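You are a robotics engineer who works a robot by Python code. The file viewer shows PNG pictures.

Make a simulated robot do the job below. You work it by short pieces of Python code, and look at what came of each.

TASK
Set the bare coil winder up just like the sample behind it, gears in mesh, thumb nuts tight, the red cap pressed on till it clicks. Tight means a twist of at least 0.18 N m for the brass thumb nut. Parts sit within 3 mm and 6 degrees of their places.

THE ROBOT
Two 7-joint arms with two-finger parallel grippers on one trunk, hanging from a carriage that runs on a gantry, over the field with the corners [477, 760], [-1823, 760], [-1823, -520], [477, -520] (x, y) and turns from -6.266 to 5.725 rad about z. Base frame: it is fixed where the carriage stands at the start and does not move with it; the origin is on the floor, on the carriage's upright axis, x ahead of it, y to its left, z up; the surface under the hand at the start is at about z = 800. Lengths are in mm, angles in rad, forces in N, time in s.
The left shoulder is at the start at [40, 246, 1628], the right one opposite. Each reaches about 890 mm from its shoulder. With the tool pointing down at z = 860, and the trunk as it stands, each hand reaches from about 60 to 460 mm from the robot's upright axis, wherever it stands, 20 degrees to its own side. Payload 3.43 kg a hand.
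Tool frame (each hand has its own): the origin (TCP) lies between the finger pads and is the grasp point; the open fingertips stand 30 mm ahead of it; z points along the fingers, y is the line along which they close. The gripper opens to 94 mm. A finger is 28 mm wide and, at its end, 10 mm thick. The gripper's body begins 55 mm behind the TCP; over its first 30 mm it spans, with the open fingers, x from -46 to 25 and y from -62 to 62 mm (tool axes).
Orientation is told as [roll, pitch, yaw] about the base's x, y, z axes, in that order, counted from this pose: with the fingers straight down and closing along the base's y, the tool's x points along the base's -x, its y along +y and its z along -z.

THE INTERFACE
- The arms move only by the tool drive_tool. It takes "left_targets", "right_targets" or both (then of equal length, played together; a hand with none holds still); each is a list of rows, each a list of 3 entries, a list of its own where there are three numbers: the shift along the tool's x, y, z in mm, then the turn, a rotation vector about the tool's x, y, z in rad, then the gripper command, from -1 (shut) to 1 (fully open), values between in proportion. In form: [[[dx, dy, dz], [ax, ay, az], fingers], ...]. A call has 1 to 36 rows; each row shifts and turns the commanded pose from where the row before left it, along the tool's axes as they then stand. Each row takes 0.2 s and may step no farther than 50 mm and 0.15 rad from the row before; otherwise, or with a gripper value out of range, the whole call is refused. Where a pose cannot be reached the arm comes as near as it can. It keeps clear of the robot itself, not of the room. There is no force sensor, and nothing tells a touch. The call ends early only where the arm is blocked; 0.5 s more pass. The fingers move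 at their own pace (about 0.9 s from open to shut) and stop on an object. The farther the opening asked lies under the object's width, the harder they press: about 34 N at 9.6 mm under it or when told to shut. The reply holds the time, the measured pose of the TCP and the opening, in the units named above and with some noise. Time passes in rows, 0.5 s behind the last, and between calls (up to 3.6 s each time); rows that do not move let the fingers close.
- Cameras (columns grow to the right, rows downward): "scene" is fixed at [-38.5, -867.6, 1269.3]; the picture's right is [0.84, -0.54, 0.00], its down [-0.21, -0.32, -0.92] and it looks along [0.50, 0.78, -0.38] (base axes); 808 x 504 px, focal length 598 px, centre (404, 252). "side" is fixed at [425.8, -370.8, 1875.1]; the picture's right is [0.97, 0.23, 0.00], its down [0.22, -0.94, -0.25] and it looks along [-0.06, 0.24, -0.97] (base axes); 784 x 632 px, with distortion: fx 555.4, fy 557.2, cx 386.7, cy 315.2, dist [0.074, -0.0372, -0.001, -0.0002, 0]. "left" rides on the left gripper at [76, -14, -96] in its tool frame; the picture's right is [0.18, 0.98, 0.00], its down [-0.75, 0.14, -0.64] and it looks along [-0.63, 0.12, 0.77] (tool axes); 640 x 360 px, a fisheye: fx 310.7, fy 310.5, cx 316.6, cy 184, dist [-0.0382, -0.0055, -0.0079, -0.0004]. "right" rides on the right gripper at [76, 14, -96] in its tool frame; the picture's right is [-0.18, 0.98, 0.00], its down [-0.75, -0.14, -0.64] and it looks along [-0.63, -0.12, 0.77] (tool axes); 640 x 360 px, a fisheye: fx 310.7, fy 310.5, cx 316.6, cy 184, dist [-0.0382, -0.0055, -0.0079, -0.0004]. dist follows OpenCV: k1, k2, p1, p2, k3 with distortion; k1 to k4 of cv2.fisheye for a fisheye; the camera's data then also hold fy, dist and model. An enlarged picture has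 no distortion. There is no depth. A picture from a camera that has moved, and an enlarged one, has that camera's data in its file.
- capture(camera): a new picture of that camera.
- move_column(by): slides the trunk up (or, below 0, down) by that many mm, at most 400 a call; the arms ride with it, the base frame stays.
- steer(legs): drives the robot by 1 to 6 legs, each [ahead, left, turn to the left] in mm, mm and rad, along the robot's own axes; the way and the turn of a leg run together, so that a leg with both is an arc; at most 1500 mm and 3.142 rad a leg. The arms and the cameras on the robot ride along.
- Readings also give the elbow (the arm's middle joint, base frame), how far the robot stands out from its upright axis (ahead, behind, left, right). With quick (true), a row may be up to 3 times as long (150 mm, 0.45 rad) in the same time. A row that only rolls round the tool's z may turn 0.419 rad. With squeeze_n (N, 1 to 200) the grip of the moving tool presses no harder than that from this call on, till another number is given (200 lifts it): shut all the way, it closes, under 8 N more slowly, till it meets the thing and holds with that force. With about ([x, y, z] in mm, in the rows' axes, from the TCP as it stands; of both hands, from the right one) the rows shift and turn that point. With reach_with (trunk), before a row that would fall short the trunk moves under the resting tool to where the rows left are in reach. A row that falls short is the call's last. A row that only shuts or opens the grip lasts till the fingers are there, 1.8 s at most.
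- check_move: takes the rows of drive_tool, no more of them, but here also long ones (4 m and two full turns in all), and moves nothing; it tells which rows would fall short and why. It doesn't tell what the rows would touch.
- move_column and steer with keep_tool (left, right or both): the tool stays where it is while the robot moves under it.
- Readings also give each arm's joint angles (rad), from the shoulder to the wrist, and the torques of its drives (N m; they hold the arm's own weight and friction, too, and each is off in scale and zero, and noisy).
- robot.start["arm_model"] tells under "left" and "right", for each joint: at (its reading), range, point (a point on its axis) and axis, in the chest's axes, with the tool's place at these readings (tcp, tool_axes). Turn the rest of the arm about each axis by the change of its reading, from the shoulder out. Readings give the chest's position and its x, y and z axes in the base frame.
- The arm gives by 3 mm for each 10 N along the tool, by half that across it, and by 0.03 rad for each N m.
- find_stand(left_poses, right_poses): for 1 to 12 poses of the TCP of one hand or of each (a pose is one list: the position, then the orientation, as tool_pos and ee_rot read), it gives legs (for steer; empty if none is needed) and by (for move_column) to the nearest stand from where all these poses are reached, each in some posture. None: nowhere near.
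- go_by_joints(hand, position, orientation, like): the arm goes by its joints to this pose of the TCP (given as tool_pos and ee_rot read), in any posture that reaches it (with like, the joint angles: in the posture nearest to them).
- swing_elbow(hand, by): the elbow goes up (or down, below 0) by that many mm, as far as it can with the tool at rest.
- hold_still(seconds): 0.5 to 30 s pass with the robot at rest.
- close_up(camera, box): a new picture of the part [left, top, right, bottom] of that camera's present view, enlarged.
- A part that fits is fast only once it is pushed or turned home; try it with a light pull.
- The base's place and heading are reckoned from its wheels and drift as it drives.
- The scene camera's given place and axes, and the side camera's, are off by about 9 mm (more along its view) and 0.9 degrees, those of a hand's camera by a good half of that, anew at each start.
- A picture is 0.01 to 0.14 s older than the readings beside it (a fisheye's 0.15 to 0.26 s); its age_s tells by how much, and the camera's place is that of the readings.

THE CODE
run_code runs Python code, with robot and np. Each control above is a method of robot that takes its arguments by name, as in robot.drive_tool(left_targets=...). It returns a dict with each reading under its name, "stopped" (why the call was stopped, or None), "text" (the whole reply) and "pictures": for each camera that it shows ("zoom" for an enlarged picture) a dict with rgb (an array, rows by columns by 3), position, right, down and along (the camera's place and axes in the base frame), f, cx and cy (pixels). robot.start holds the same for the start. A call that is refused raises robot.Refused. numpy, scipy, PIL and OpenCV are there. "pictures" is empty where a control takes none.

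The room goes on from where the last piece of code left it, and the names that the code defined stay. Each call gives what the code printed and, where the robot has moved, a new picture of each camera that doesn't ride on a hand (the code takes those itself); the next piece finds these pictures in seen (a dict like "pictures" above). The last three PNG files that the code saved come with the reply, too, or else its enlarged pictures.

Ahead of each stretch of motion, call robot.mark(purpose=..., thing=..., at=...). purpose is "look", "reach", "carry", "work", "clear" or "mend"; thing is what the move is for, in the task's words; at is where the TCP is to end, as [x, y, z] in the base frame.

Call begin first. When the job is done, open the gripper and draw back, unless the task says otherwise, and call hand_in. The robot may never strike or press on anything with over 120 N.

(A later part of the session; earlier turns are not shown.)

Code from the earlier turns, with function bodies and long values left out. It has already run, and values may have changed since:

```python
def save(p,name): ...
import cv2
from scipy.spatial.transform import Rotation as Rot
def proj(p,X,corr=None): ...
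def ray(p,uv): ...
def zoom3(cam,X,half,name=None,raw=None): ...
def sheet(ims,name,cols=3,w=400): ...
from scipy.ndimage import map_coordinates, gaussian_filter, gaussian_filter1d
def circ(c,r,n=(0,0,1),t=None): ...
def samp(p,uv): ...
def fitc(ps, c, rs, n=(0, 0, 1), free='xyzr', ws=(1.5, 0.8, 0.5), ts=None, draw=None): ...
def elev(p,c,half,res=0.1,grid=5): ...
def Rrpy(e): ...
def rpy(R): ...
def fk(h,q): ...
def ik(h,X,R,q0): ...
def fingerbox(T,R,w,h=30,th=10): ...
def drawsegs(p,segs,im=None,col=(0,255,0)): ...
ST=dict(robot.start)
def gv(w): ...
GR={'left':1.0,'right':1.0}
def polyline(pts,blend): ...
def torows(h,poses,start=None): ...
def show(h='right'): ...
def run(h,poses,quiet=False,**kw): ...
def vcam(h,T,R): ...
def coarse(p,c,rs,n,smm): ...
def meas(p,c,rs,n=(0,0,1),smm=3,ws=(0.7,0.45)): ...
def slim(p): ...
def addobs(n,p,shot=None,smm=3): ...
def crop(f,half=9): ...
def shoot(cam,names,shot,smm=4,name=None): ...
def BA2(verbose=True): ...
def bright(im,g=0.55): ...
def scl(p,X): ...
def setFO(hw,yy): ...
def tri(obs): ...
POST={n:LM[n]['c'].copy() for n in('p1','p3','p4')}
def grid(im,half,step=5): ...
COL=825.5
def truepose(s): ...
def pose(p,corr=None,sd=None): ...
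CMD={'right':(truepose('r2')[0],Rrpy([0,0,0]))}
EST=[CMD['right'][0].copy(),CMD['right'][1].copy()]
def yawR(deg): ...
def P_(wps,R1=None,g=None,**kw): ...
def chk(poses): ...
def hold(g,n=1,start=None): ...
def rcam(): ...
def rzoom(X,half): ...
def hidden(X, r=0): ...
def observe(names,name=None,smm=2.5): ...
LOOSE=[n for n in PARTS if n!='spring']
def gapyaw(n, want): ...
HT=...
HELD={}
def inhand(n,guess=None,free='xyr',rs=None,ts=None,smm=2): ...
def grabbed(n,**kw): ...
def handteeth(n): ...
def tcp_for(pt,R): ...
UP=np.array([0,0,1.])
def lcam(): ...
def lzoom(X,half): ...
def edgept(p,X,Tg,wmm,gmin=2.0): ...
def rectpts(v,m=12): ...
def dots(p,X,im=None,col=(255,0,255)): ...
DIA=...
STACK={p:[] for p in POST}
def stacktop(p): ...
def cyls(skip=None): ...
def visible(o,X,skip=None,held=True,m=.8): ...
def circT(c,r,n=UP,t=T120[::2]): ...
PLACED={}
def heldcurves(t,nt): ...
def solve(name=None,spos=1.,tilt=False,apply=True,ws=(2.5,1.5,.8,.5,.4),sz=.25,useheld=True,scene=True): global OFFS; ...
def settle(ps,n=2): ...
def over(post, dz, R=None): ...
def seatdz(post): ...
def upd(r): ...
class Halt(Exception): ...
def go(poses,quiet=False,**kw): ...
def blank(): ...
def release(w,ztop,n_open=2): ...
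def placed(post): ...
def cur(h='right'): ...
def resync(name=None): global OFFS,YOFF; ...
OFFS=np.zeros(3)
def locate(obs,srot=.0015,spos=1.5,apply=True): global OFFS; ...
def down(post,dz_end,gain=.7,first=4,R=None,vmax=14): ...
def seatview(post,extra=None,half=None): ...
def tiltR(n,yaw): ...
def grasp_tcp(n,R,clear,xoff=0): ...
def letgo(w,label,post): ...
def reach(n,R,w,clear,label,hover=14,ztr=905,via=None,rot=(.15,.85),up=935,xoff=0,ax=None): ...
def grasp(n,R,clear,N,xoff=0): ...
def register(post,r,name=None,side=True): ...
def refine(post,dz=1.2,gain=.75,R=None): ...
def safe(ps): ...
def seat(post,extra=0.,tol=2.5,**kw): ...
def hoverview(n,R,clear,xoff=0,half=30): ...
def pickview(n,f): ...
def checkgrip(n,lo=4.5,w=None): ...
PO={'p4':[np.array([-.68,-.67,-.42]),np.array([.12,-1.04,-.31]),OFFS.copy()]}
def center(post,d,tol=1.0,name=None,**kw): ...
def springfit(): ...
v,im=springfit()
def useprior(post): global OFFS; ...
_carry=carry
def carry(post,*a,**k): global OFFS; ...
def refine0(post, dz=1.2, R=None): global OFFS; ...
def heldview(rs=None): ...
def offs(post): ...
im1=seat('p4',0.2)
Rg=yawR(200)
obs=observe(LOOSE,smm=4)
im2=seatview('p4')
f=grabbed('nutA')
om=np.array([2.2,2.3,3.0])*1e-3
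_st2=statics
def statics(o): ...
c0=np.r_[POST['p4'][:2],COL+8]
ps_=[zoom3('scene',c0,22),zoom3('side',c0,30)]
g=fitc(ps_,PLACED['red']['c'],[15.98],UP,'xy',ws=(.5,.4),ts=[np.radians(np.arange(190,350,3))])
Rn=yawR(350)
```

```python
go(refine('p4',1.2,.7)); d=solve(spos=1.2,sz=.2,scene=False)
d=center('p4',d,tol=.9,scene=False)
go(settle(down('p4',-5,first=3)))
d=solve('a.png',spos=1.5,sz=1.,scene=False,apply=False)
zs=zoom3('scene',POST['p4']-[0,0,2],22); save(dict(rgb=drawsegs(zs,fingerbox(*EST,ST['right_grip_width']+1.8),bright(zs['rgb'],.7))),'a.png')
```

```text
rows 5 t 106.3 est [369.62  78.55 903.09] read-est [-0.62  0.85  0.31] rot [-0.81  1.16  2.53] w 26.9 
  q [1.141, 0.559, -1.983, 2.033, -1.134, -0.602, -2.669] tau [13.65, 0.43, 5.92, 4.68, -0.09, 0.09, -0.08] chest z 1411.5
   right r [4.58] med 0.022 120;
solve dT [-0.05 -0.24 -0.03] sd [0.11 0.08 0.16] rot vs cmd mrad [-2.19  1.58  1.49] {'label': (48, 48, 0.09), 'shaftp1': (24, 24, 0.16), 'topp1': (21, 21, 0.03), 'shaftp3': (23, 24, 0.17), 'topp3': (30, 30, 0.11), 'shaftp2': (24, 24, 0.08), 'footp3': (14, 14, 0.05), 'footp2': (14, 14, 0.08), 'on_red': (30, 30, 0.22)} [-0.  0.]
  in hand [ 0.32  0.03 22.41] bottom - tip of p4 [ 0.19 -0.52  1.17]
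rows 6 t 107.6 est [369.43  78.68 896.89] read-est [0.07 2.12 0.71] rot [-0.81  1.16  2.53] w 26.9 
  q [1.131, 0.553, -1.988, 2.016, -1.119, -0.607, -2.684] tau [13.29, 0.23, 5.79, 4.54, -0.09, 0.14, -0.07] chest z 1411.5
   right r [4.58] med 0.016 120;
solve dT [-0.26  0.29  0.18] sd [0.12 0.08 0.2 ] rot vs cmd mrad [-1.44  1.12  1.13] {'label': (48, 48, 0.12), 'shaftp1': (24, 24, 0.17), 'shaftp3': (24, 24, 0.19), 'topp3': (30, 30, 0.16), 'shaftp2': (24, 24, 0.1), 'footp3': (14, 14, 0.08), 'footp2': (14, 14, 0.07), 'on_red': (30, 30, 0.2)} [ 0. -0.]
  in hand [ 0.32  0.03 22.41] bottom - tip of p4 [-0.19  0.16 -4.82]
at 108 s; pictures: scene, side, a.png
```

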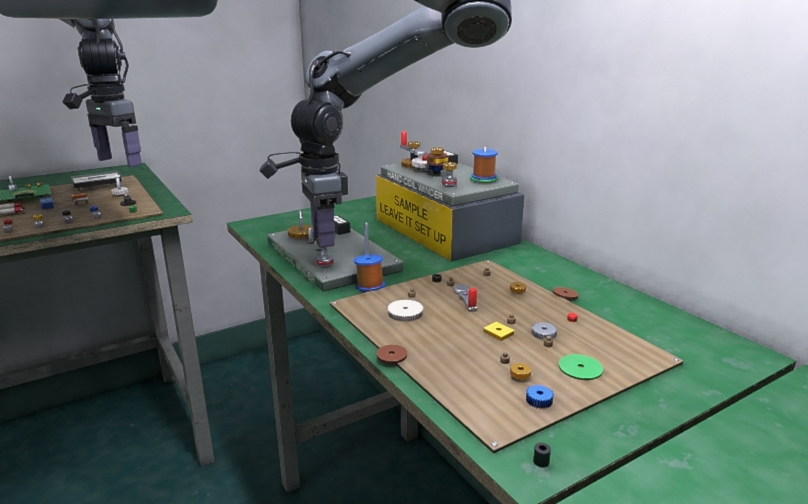

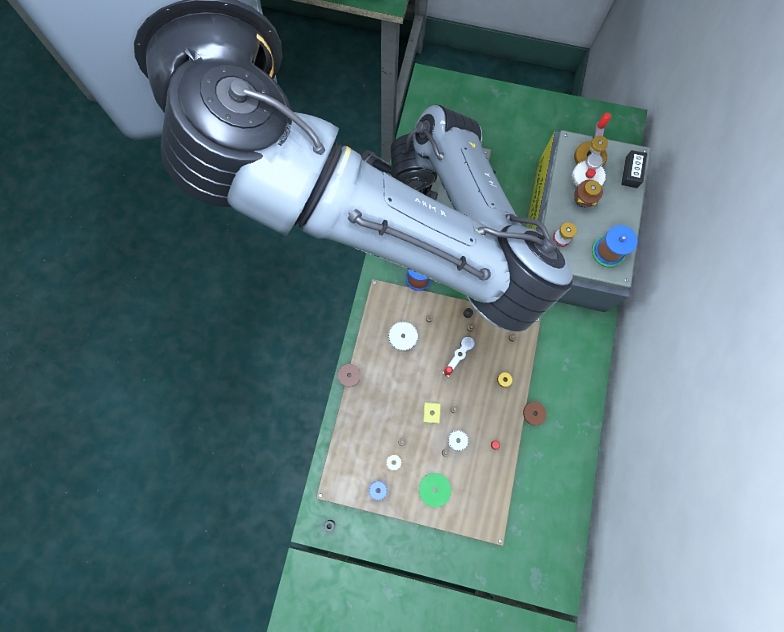

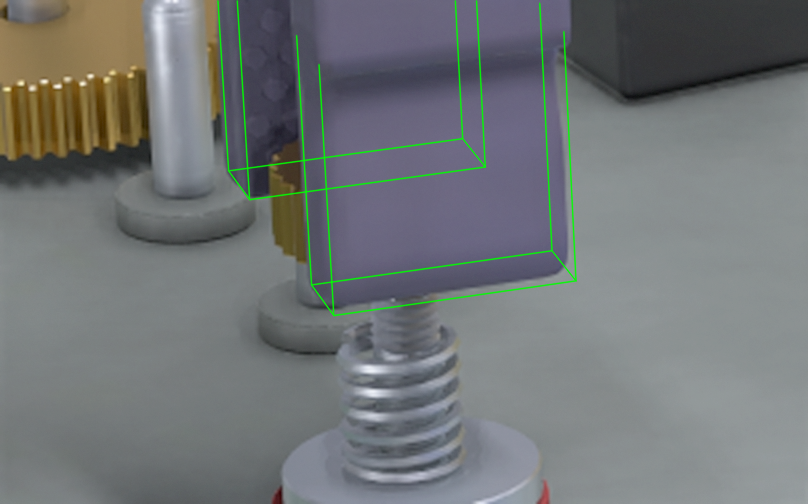

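```python
a=over('p4',-12.3); a[:2]=EST[0][:2]
go(settle(P_([a],nmin=3)))
d=solve('a.png',spos=2,sz=1.,scene=False,apply=False)
zs=zoom3('scene',POST['p4']-[0,0,8],22); zr=rzoom(POST['p4'],22)
sheet([drawsegs(zs,fingerbox(*EST,ST['right_grip_width']+1.8),bright(zs['rgb'],.7)),zr['rgb']],'a.png',2,500)
r=robot.check_move(right_targets=[[[0,0,0],[0,0,0.4],-1]]*14); print(r['text'])
```

```text
rows 5 t 108.7 est [369.11  79.01 889.59] read-est [0.49 0.99 3.21] rot [-2.96  0.51  4.53] w 27.5 
  q [1.121, 0.55, -1.991, 2.002, -1.107, -0.613, -2.698] tau [11.68, -0.02, 4.66, 3.88, 0.34, 0.18, -0.05] chest z 1411.5
   right r [4.64] med 0.008 120;
solve dT [ 0.04 -0.17  2.32] sd [0.11 0.07 0.18] rot vs cmd mrad [-3.8   0.71  2.75] {'label': (44, 44, 0.07), 'shaftp1': (23, 24, 0.14), 'shaftp3': (23, 24, 0.18), 'topp3': (30, 30, 0.12), 'shaftp2': (24, 24, 0.11), 'footp3': (14, 14, 0.04), 'footp2': (14, 14, 0.04), 'footp5': (4, 9, 0.01), 'on_red': (27, 27, 0.24)} [ 0.01 -0.01]
  in hand [-0.5  -0.07 21.75] bottom - tip of p4 [ 0.59 -0.29 -9.32]
every row is in reach
at 109 s; pictures: scene, side, a.png
```

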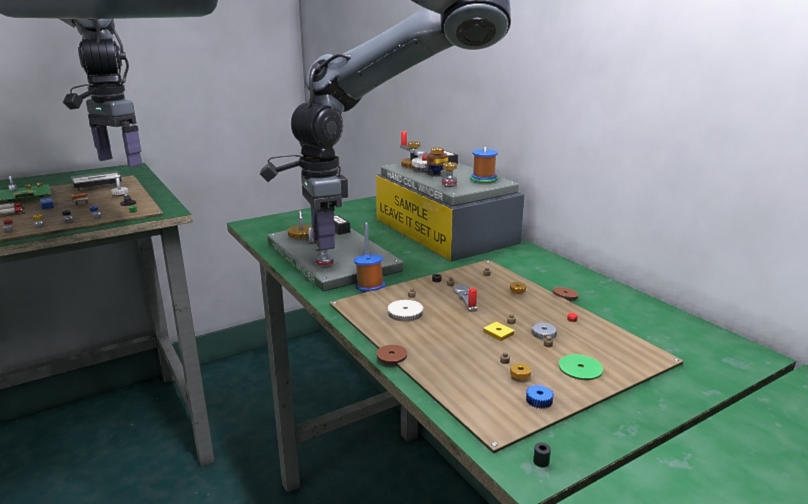

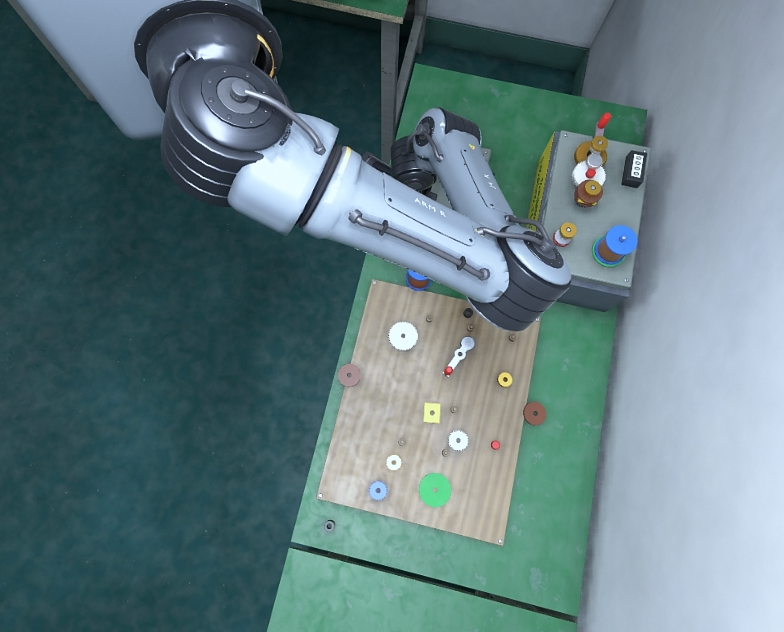

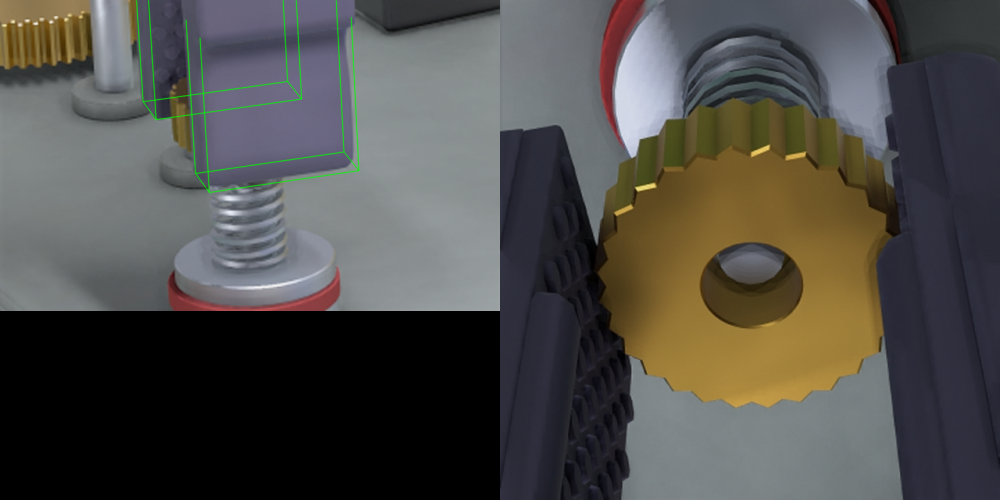

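```python
def twist(ang,step=.41,start=None,g=None):
    X,R=start if start is not None else CMD['right']; n=int(np.ceil(abs(ang)/step-1e-9)); g=GR['right'] if g is None else g
    return [(X,R@Rot.from_rotvec([0,0,ang*(i+1)/n]).as_matrix(),g) for i in range(n)]
def nutz(post,show=False):
    # nut's top from the scene and hand cameras, given that it is on the post's axis
    xy=POST[post][:2]; out=[]
    T,R=EST; zr=rzoom(np.r_[xy,POST[post][2]+2],12); g=meas(zr,np.r_[xy,NZ],[4.58],smm=2.5)
    o,dr=ray(zr,g['uv']); k=(xy-o[:2])@dr[:2]/(dr[:2]@dr[:2]); X=o+k*dr
    zs=zoom3('scene',np.r_[xy,NZ-4],20); 
    print('nut top above tip (hand cam)',round(X[2]-POST[post][2],2),'side off',(X[:2]-xy).round(2),g['r'])
    return X[2],[elev(zs,np.r_[xy,POST[post][2]-4],16,.06,2),g['ims'][0]]
HELD['t']=np.array([0.32,0.03,20.45]); NZ=POST['p4'][2]+5
solve(spos=2,useheld=False,apply=False); NZ,_=nutz('p4')
robot.mark(purpose='work',thing='screw the thumb nut down on the tension post',at=EST[0].tolist())
go(settle(twist(5.33),1))
solve(spos=2,useheld=False,apply=False); NZ-=1; NZ,ims=nutz('p4'); sheet(ims,'a.png',2,530)
```

```text
solve dT [ 0.04 -0.16  2.3 ] sd [0.11 0.07 0.18] rot vs cmd mrad [-3.76  0.72  2.73] {'label': (44, 44, 0.1), 'shaftp1': (23, 24, 0.14), 'shaftp3': (23, 24, 0.17), 'topp3': (30, 30, 0.12), 'shaftp2': (24, 24, 0.1), 'footp3': (14, 14, 0.03), 'footp2': (14, 14, 0.03), 'footp5': (4, 9, 0.02), 'on_red': (27, 27, 0.24)} []
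nut top above tip (hand cam) 4.6 side off [-0.   -0.01] [4.57]
rows 14 t 111.8 est [369.11  79.01 889.59] read-est [-0.11  1.29  0.91] rot [-9.21 -2.05 -1.63] w 27.3 
  q [0.86, 0.616, -1.667, 1.972, -1.3, -0.728, 2.532] tau [10.81, 0.2, 5.45, 5.45, 0.18, 0.23, -0.02] chest z 1411.9

solve dT [0.16 0.26 0.32] sd [0.45 0.31 1.37] rot vs cmd mrad [-9.21 -2.05 -1.63] {'on_red': (24, 24, 0.02)} []
nut top above tip (hand cam) 3.78 side off [-0.03  0.04] [4.56]
at 112 s; pictures: scene, side, a.png
```

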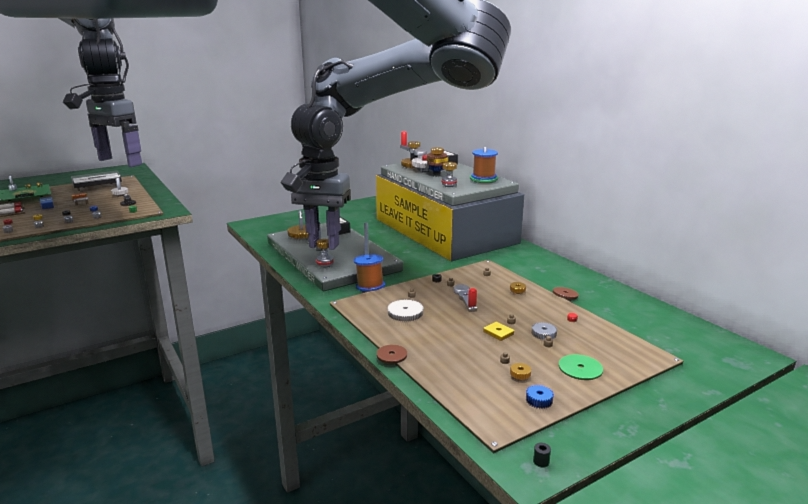

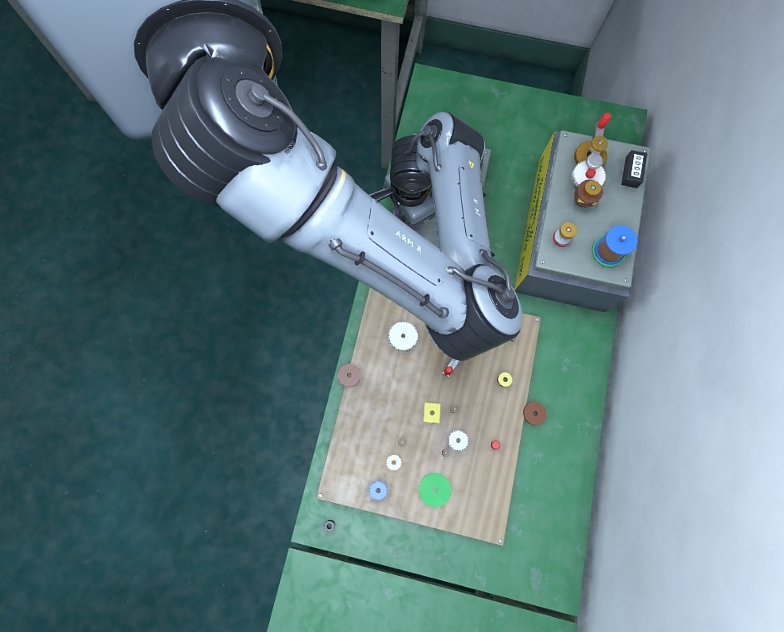

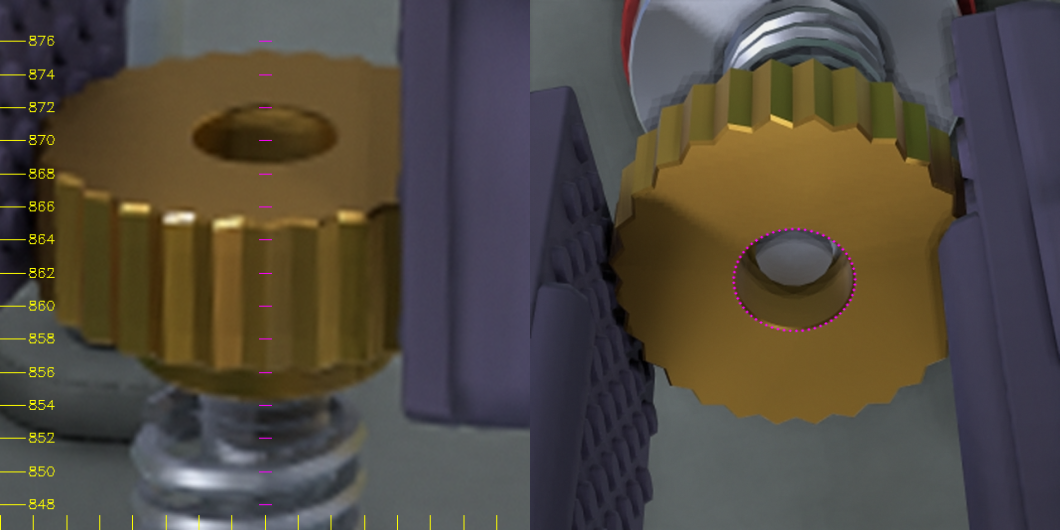

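```python
def stroke(back=5.33,fwd=5.33,dz=0.,N=14,wopen=37,dxy=(0,0)):
    X,R=CMD['right']; ps=[(X,R,gv(wopen))]; ps+=twist(-back,start=(X,R),g=gv(wopen)); R2=ps[-1][1]; X2=X+[dxy[0],dxy[1],dz]
    if np.linalg.norm(X2-X)>0: ps+=[(X2,R2,gv(wopen))]
    ps+=[(X2,R2,-1.)]; ps+=twist(fwd,start=(X2,R2),g=-1.)
    return go(settle(ps,1),squeeze_n=N)
def nutz(post,name=None):
    global NZ
    xy=POST[post][:2]; zs=zoom3('scene',np.r_[xy,NZ-4],20); c0=coarse(zs,np.r_[xy,NZ],[4.58],UP,5)
    o,dr=ray(zs,proj(zs,c0)); k=(xy-o[:2])@dr[:2]/(dr[:2]@dr[:2]); z0=(o+k*dr)[2]
    g=fitc([zs],np.r_[xy,z0],[4.58],UP,'z',ws=(.6,.4)); NZ=g['c'][2]
    print('nut top above tip',round(NZ-POST[post][2],2),'med',round(g['med'],3),'tau7',ST['right_joint torques'][6])
    return elev(dict(zs,rgb=g['ims'][0]),np.r_[xy,POST[post][2]-6],16,.08,2)
ims=[nutz('p4')]
for i in range(2):
    stroke(); NZ-=1; ims.append(nutz('p4'))
sheet(ims,'a.png',3,400)
```

```text
nut top above tip 3.86 med 0.056 tau7 -0.02
rows 29 t 119.2 est [369.11  79.01 889.59] read-est [ 0.29  0.69 -1.79] rot [-2.85 -4.23  1.35] w 26.7 
  q [0.857, 0.618, -1.665, 1.972, -1.297, -0.735, 2.525] tau [12.9, -0.12, 6.73, 6.41, 0.43, 0.19, -0.1] chest z 1410.0
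nut top above tip 2.82 med 0.056 tau7 -0.1
rows 29 t 126.9 est [369.11  79.01 889.59] read-est [ 0.09  0.39 -2.29] rot [-6.37 -0.67  1.36] w 26.6 
  q [0.888, 0.613, -1.709, 1.97, -1.271, -0.717, 2.532] tau [12.97, -0.5, 7.11, 6.28, 0.35, 0.22, -0.13] chest z 1410.7
nut top above tip 1.73 med 0.031 tau7 -0.13
at 127 s; pictures: scene, side, a.png
```

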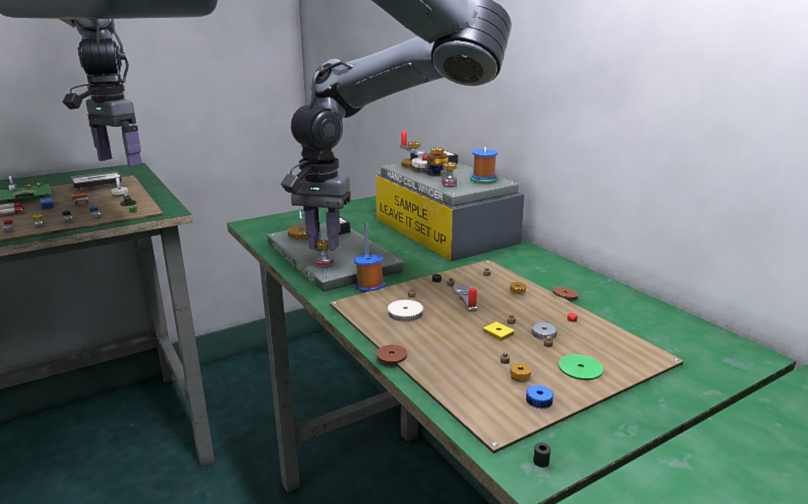

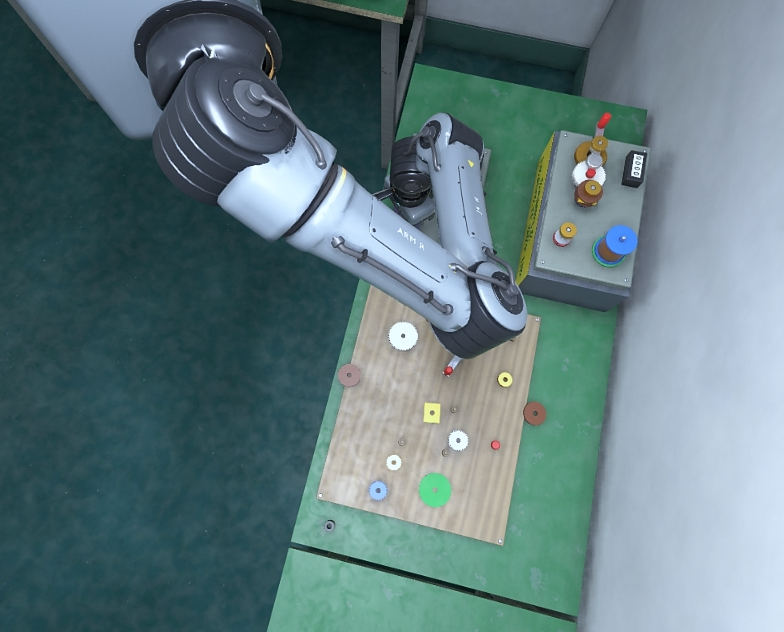

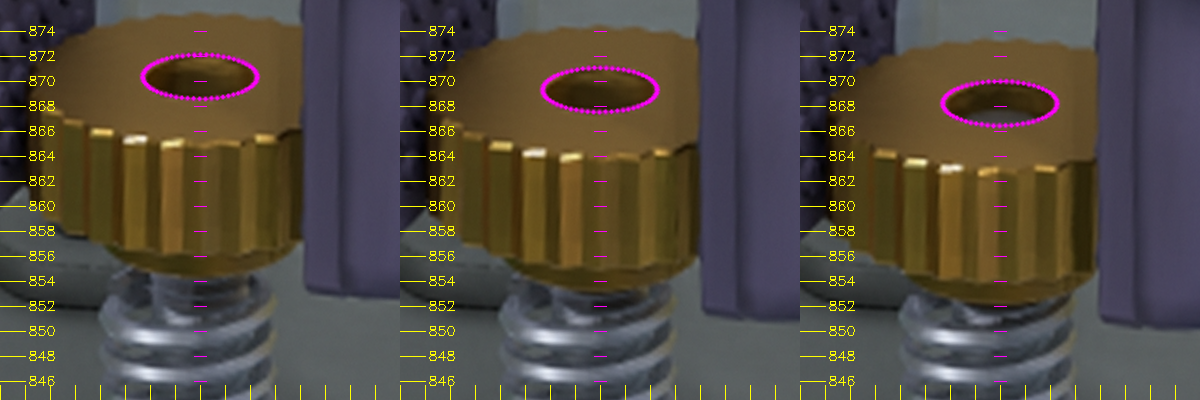

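```python
# sample nut vs its post tip, from the side and scene cameras
for k,p in(('p4',POST['p4']),('p3',POST['p3']),('p1',POST['p1'])):
    c0=p+[281.6,0.4,110.8]; ps_=[zoom3('scene',c0,20),zoom3('side',c0,30)]
    try:
        a=[meas(z,c0,[4.58],smm=2.5) for z in ps_]; X=tri([(z,g['uv']) for z,g in zip(ps_,a)]); print(k,X-p,[g['ok'] for g in a])
    except Exception as e: print(k,e)
stroke(); NZ-=1; sheet([nutz('p4')],'a.png',1,400)
```

```text
p4 [279.95   0.4  110.77] [np.True_, np.True_]
p3 [279.98   0.41 110.74] [np.False_, np.True_]
p1 [279.9    0.4  110.63] [np.True_, np.True_]
rows 29 t 134.2 est [369.11  79.01 889.59] read-est [ 0.39  0.59 -1.69] rot [-2.84 -1.39 -3.65] w 26.7 
  q [0.885, 0.616, -1.703, 1.972, -1.269, -0.717, 2.531] tau [12.34, -0.06, 6.13, 6.83, 0.18, 0.32, -0.06] chest z 1411.0
nut top above tip 0.7 med 0.058 tau7 -0.06
at 134 s; pictures: scene, side, a.png
```

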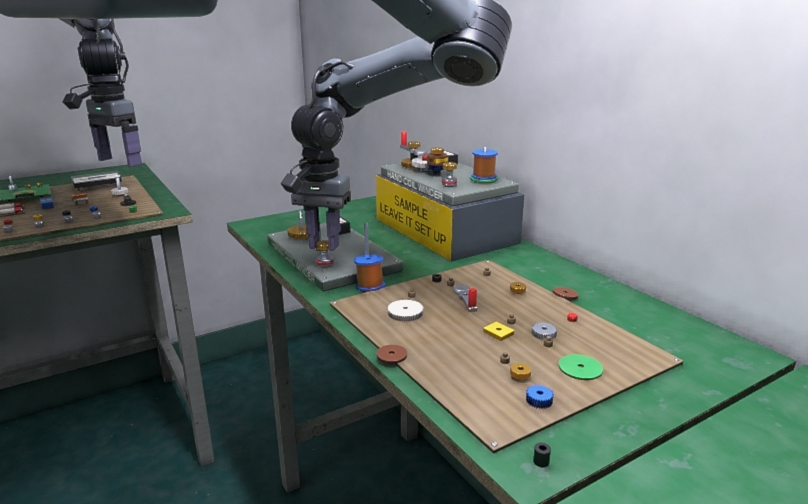

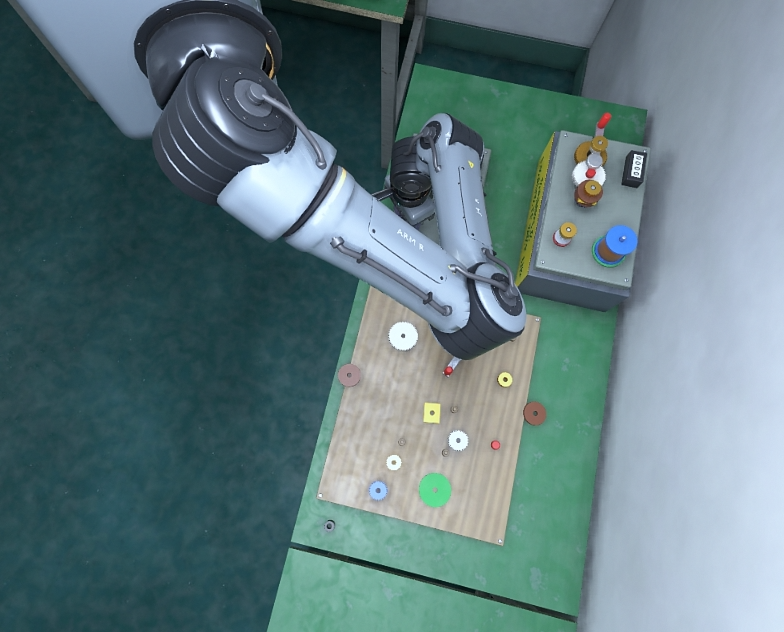

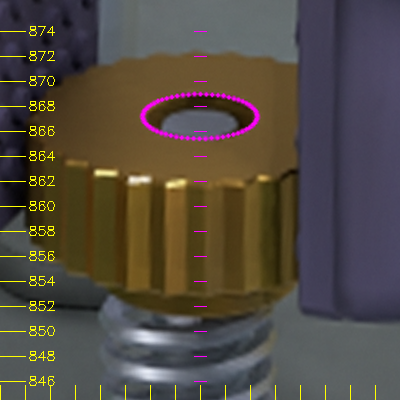

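```python
def knurl(post):
    # knurl phase in the tool frame, degrees (period 12.86)
    T,R=EST; cw=np.r_[POST[post][:2],NZ]; z=rzoom(cw,19); cw=coarse(z,cw,[4.58],UP,2); yaw=rpy(R)[2]
    t=np.radians(np.linspace(-52,52,300)); v=samp(z,proj(z,circ(cw,13.6,UP,yaw+t))); u=(v[:,0]-v[:,2])/(v.sum(1)+10); u=u-gaussian_filter1d(u,30)
    a=(u*np.hanning(300)*np.exp(28j*t)).mean(); return round(np.degrees(np.angle(a))/28,2),round(abs(a),3)
def tline(post):
    e=Rot.from_matrix(cur()[1]@CMD['right'][1].T).as_rotvec()[2]; print('  tau7',ST['right_joint torques'][6],'q7',ST['right_joint angles'][6],'lag mrad',round(e*1000,1),'w',ST['right_grip_width'],'knurl',knurl(post)); return ST['right_joint torques'][6]
tline('p4')
stroke(back=3.3,fwd=.4); tline('p4'); nutz('p4')
for i in range(6):
    go(settle(twist(.4),1),quiet=True); t7=tline('p4'); im=nutz('p4')
    if abs(t7+.08)>.2: break
sheet([im],'a.png',1,400)
```

```text
tau7 -0.06 q7 2.531 lag mrad -3.7 w 26.7 knurl (np.float64(-1.95), np.float64(0.024))
rows 13 t 138.5 est [369.11  79.01 889.59] read-est [-0.01  0.89 -0.69] rot [-1.55 -3.25  0.53] w 27.3 
  q [1.223, 0.496, -2.129, 2.009, -1.011, -0.574, -0.22] tau [13.11, -0.26, 6.08, 5.01, 0.25, 0.29, -0.05] chest z 1411.0
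  tau7 -0.05 q7 -0.22 lag mrad 0.5 w 27.3 knurl (np.float64(2.0), np.float64(0.029))
nut top above tip 0.67 med 0.066 tau7 -0.05
  tau7 -0.11 q7 0.15 lag mrad 0.5 w 27.1 knurl (np.float64(2.36), np.float64(0.026))
nut top above tip -3.05 med 0.071 tau7 -0.11
  tau7 -0.05 q7 0.527 lag mrad 5.3 w 26.7 knurl (np.float64(-3.91), np.float64(0.042))
Traceback (most recent call last):
  File "code62", line 12, in <module>
    go(settle(twist(.4),1),quiet=True); t7=tline('p4'); im=nutz('p4')
                                                           ~~~~^^^^^^
  File "code60", line 11, in nutz
    g=fitc([zs],np.r_[xy,z0],[4.58],UP,'z',ws=(.6,.4)); NZ=g['c'][2]
  File "code10", line 37, in fitc
    s=least_squares(res,v0,loss='cauchy',f_scale=0.08); c,rs,n=un(s.x)
  File "code10", line 36, in res
    return np.concatenate([((proj(p,circ(cc,rr[j],nn,t))-e)*nr).sum(1)/sc for p,j,t,e,nr,sc in E if len(t)>0])
           ~~~~~~~~~~~~~~^^^^^^^^^^^^^^^^^^^^^^^^^^^^^^^^^^^^^^^^^^^^^^^^^^^^^^^^^^^^^^^^^^^^^^^^^^^^^^^^^^^^^
ValueError: need at least one array to concatenate
at 140 s; pictures: scene, side, 511_zoom.png, 513_zoom.png, 514_zoom.png
```

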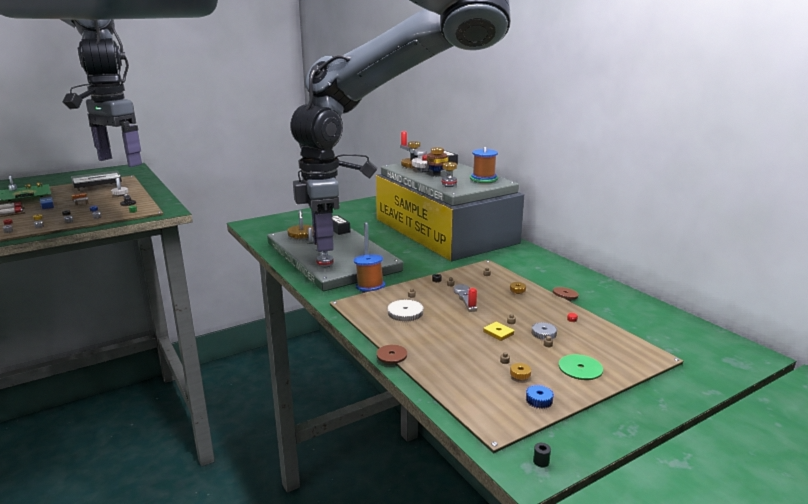

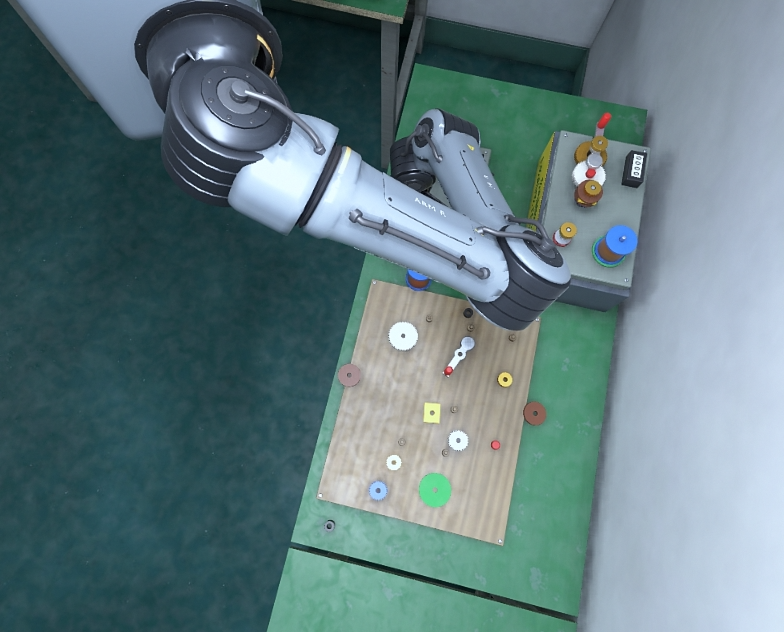

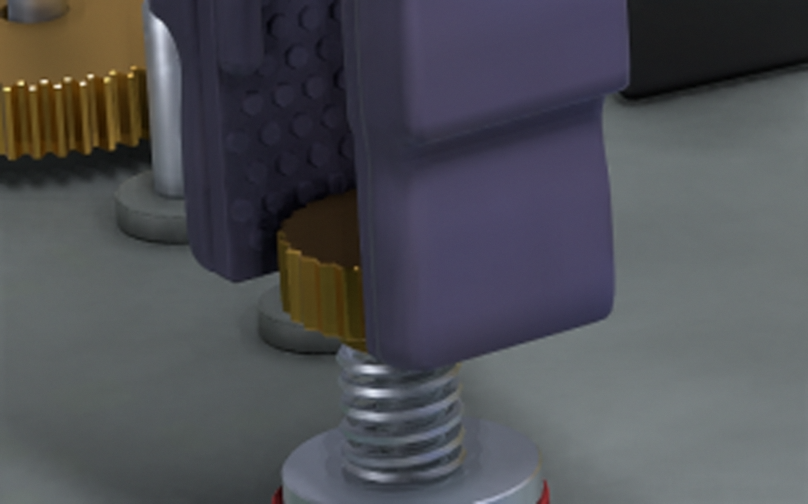

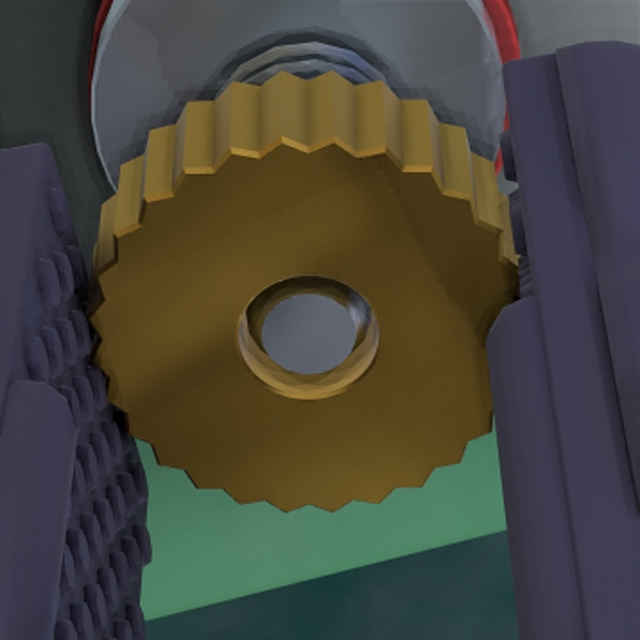

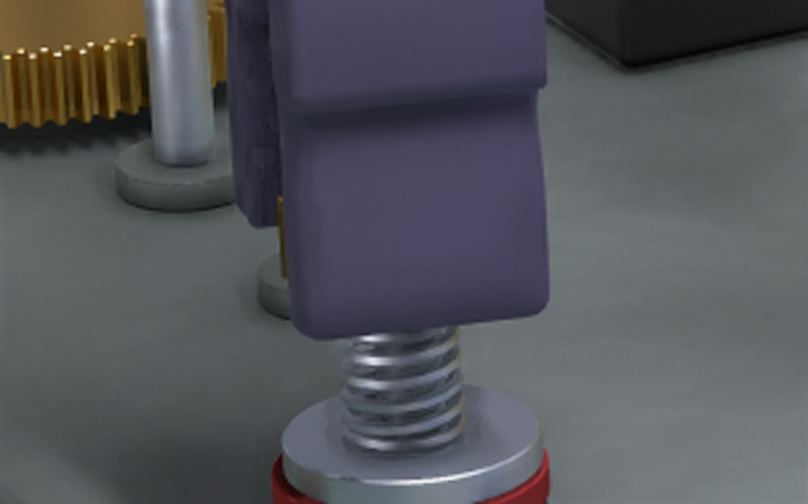

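```python
NZ=POST['p4'][2]+.5
tline('p4')
for i in range(5):
    go(settle(twist(.4),1),quiet=True); t7=tline('p4')
    if abs(t7+.08)>.15: break
save(dict(rgb=cv2.resize(rzoom(np.r_[POST['p4'][:2],NZ],19)['rgb'],(400,400))),'a.png')
```

```text
tau7 -0.05 q7 0.527 lag mrad 5.3 w 26.7 knurl (np.float64(-4.21), np.float64(0.024))
  tau7 -0.1 q7 0.906 lag mrad 0.3 w 26.6 knurl (np.float64(-2.2), np.float64(0.026))
  tau7 -0.13 q7 1.288 lag mrad 0.3 w 26.6 knurl (np.float64(-2.34), np.float64(0.021))
  tau7 -0.14 q7 1.665 lag mrad -2.7 w 26.6 knurl (np.float64(-2.33), np.float64(0.026))
  tau7 -0.04 q7 2.058 lag mrad -3.7 w 26.7 knurl (np.float64(-2.35), np.float64(0.028))
  tau7 -0.01 q7 2.435 lag mrad 1.3 w 26.7 knurl (np.float64(-2.7), np.float64(0.017))
at 143 s; pictures: scene, side, a.png
```

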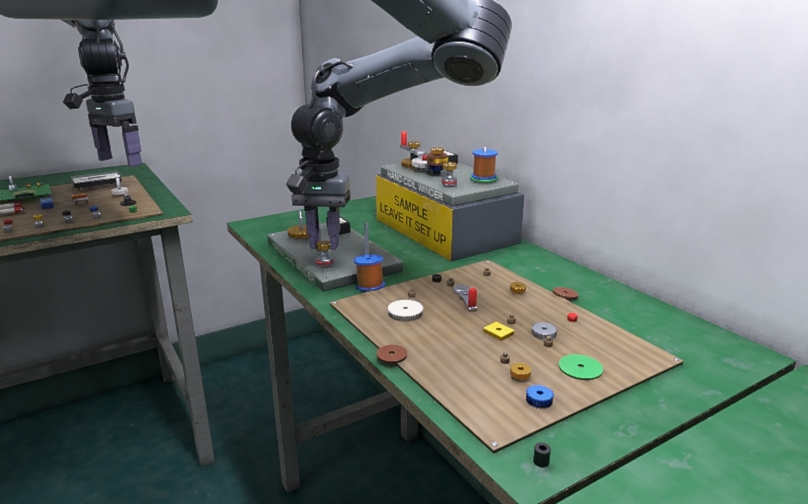

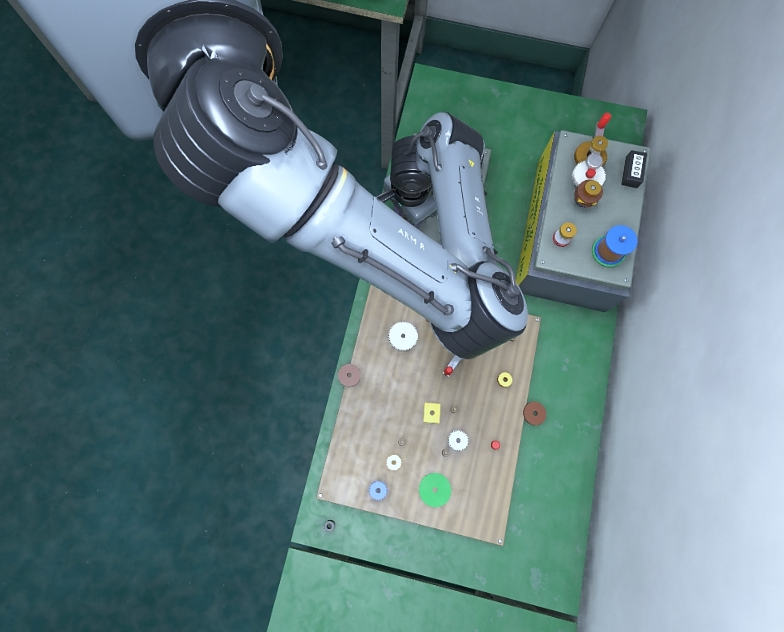

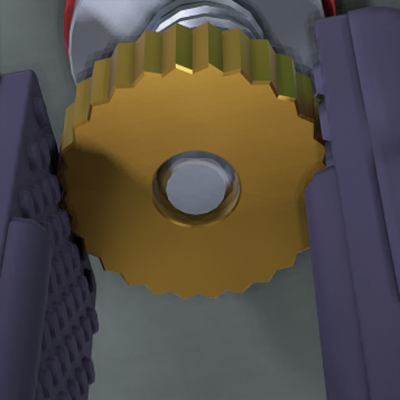

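```python
im=nutz('p4')
zs=zoom3('scene',np.r_[POST['p4'][:2],848],24); zq=zoom3('scene',np.r_[POST['p4'][:2],848]+[280,.4,110.2],24)
sheet([elev(zs,np.r_[POST['p4'][:2],848],24,.07,2),elev(zq,np.r_[POST['p4'][:2],848]+[280,.4,110.2],24,.07,2)],'a.png',2,680)
```

```text
nut top above tip 0.05 med 0.062 tau7 -0.01
at 143 s; pictures: a.png
```

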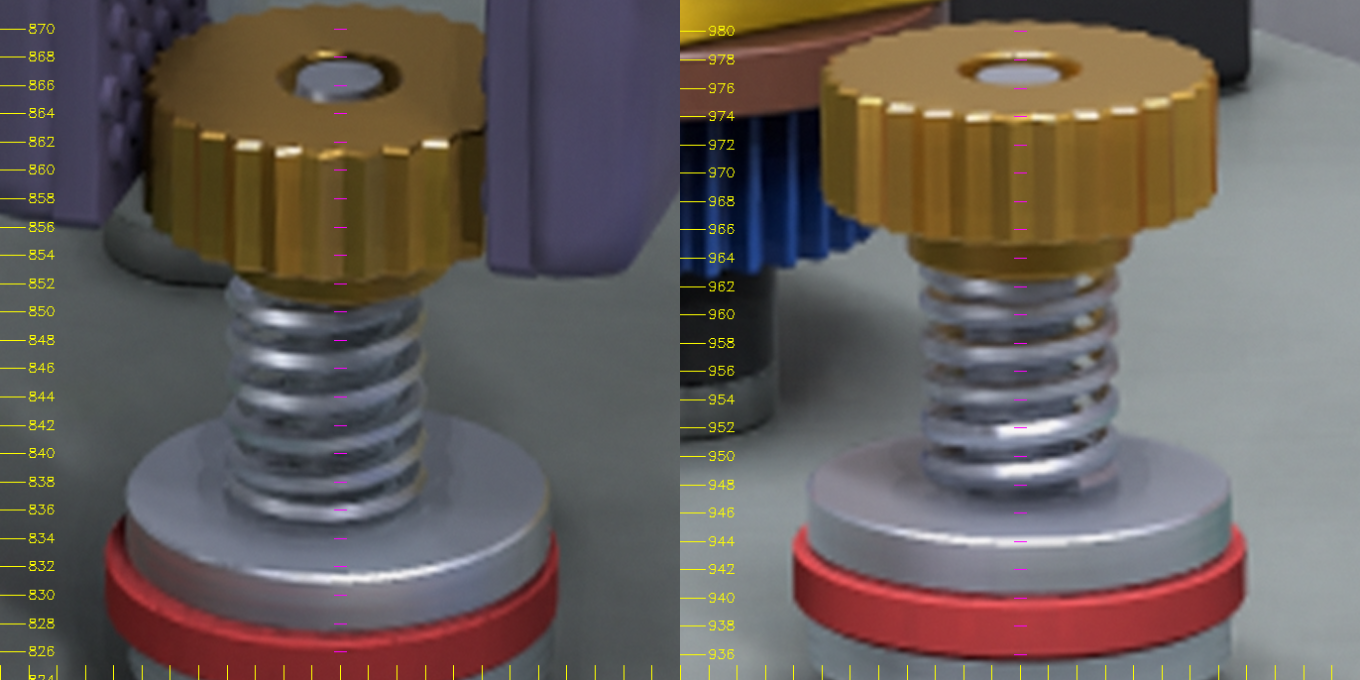

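```python
go(settle(twist(.33),1),quiet=True); t7=tline('p4'); im=nutz('p4')
blank()
```

```text
tau7 -0.02 q7 2.759 lag mrad 1.3 w 26.7 knurl (np.float64(-2.26), np.float64(0.017))
nut top above tip 0.0 med 0.029 tau7 -0.02
at 143 s; pictures: scene, side, a.png
```

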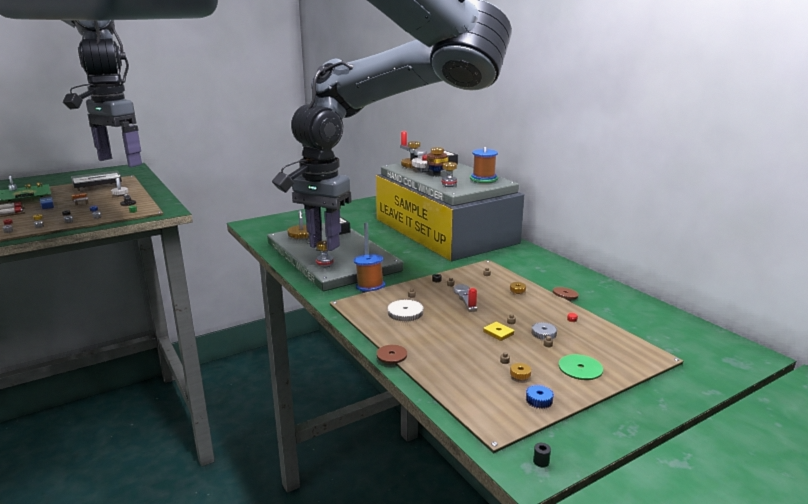

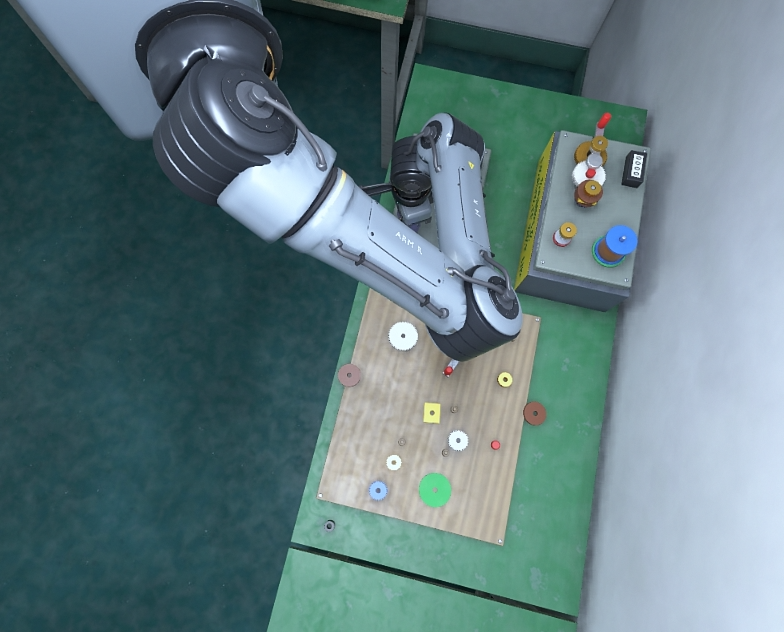

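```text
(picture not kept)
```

```python
NZ=POST['p4'][2]
stroke(back=4.1,fwd=.4); t7=tline('p4')
for i in range(8):
    if abs(t7+.08)>.25: break
    go(settle(twist(.4),1),quiet=True); t7=tline('p4')
save(dict(rgb=cv2.resize(rzoom(np.r_[POST['p4'][:2],NZ],19)['rgb'],(400,400))),'a.png')
```

```text
rows 14 t 148.2 est [369.11  79.01 889.59] read-est [1.89 2.49 0.41] rot [-4.91 -3.14  5.54] w 26.7 
  q [1.232, 0.482, -2.147, 2.0, -0.998, -0.567, -0.789] tau [12.61, -0.77, 5.68, 5.49, 0.12, 0.63, -0.04] chest z 1413.0
  tau7 -0.04 q7 -0.789 lag mrad 5.5 w 26.7 knurl (np.float64(6.33), np.float64(0.024))
  tau7 0.08 q7 -0.424 lag mrad 4.5 w 26.7 knurl (np.float64(-4.0), np.float64(0.027))
  tau7 0.06 q7 -0.03 lag mrad 4.5 w 26.9 knurl (np.float64(-1.6), np.float64(0.026))
  tau7 0.0 q7 0.346 lag mrad 6.3 w 27.0 knurl (np.float64(1.84), np.float64(0.028))
  tau7 0.04 q7 0.723 lag mrad 2.3 w 27.3 knurl (np.float64(-2.74), np.float64(0.022))
  tau7 0.1 q7 1.096 lag mrad 2.3 w 26.8 knurl (np.float64(-5.43), np.float64(0.022))
  tau7 0.04 q7 1.491 lag mrad 0.3 w 26.8 knurl (np.float64(5.01), np.float64(0.02))
  tau7 -0.03 q7 1.871 lag mrad -0.7 w 27.1 knurl (np.float64(-4.86), np.float64(0.016))
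  tau7 0.03 q7 2.276 lag mrad -2.6 w 27.1 knurl (np.float64(-1.1), np.float64(0.015))
at 154 s; pictures: scene, side, a.png
```

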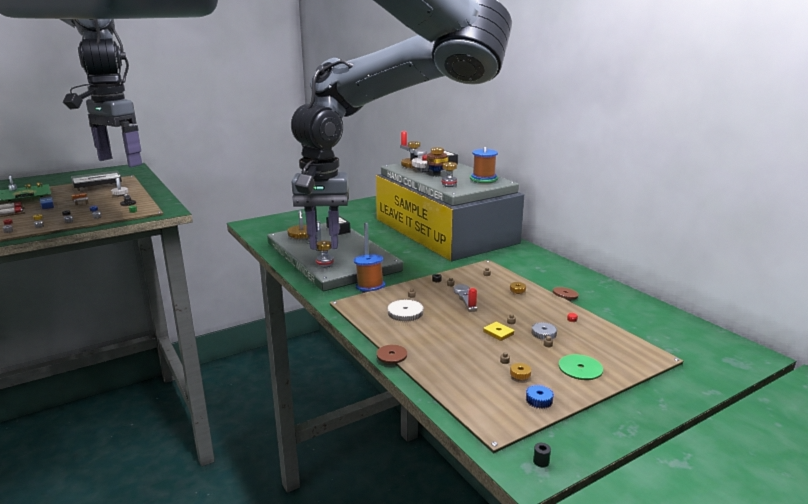

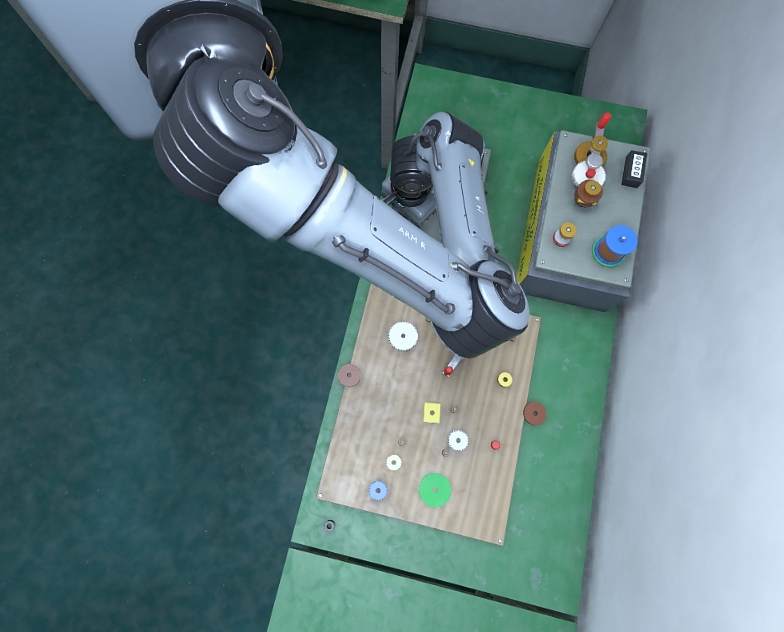

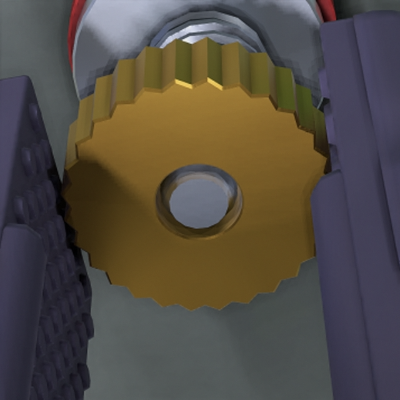

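```python
nutz('p4')
go(hold(0,2),squeeze_n=34,quiet=True); tline('p4')
for i in range(3):
    go(settle(twist(.17),1),quiet=True); t7=tline('p4')
    if abs(t7+.08)>.4: break
nutz('p4'); blank()
```

```text
nut top above tip -0.12 med 0.072 tau7 0.03
  tau7 0.0 q7 2.276 lag mrad -2.7 w 26.8 knurl (np.float64(-0.09), np.float64(0.015))
  tau7 -0.06 q7 2.431 lag mrad 0.3 w 26.3 knurl (np.float64(-4.06), np.float64(0.022))
  tau7 0.23 q7 2.588 lag mrad 12.3 w 26.4 knurl (np.float64(-0.15), np.float64(0.022))
  tau7 0.27 q7 2.745 lag mrad 8.4 w 26.6 knurl (np.float64(4.72), np.float64(0.019))
nut top above tip -0.13 med 0.038 tau7 0.27
at 156 s; pictures: scene, side, a.png
```

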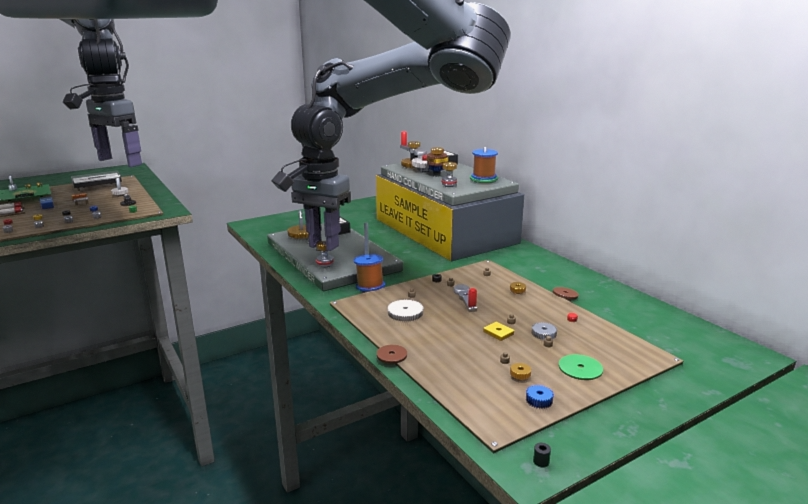

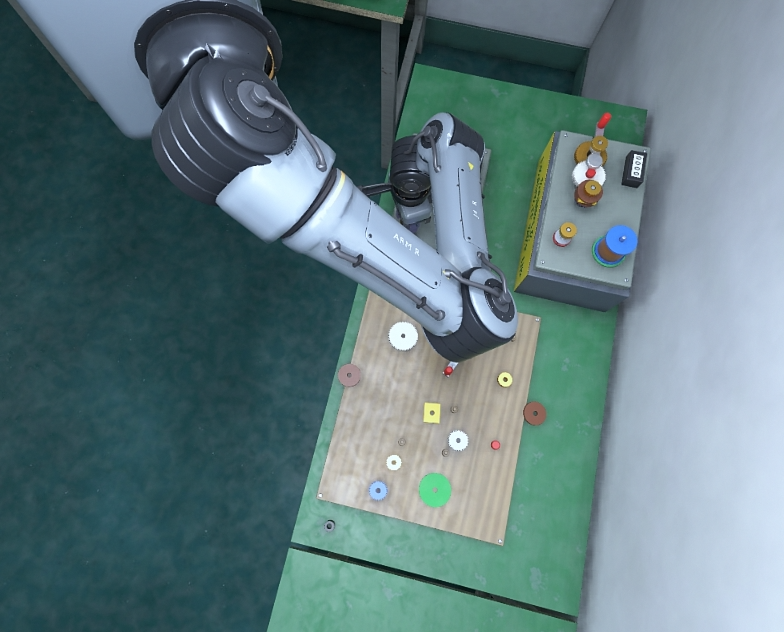

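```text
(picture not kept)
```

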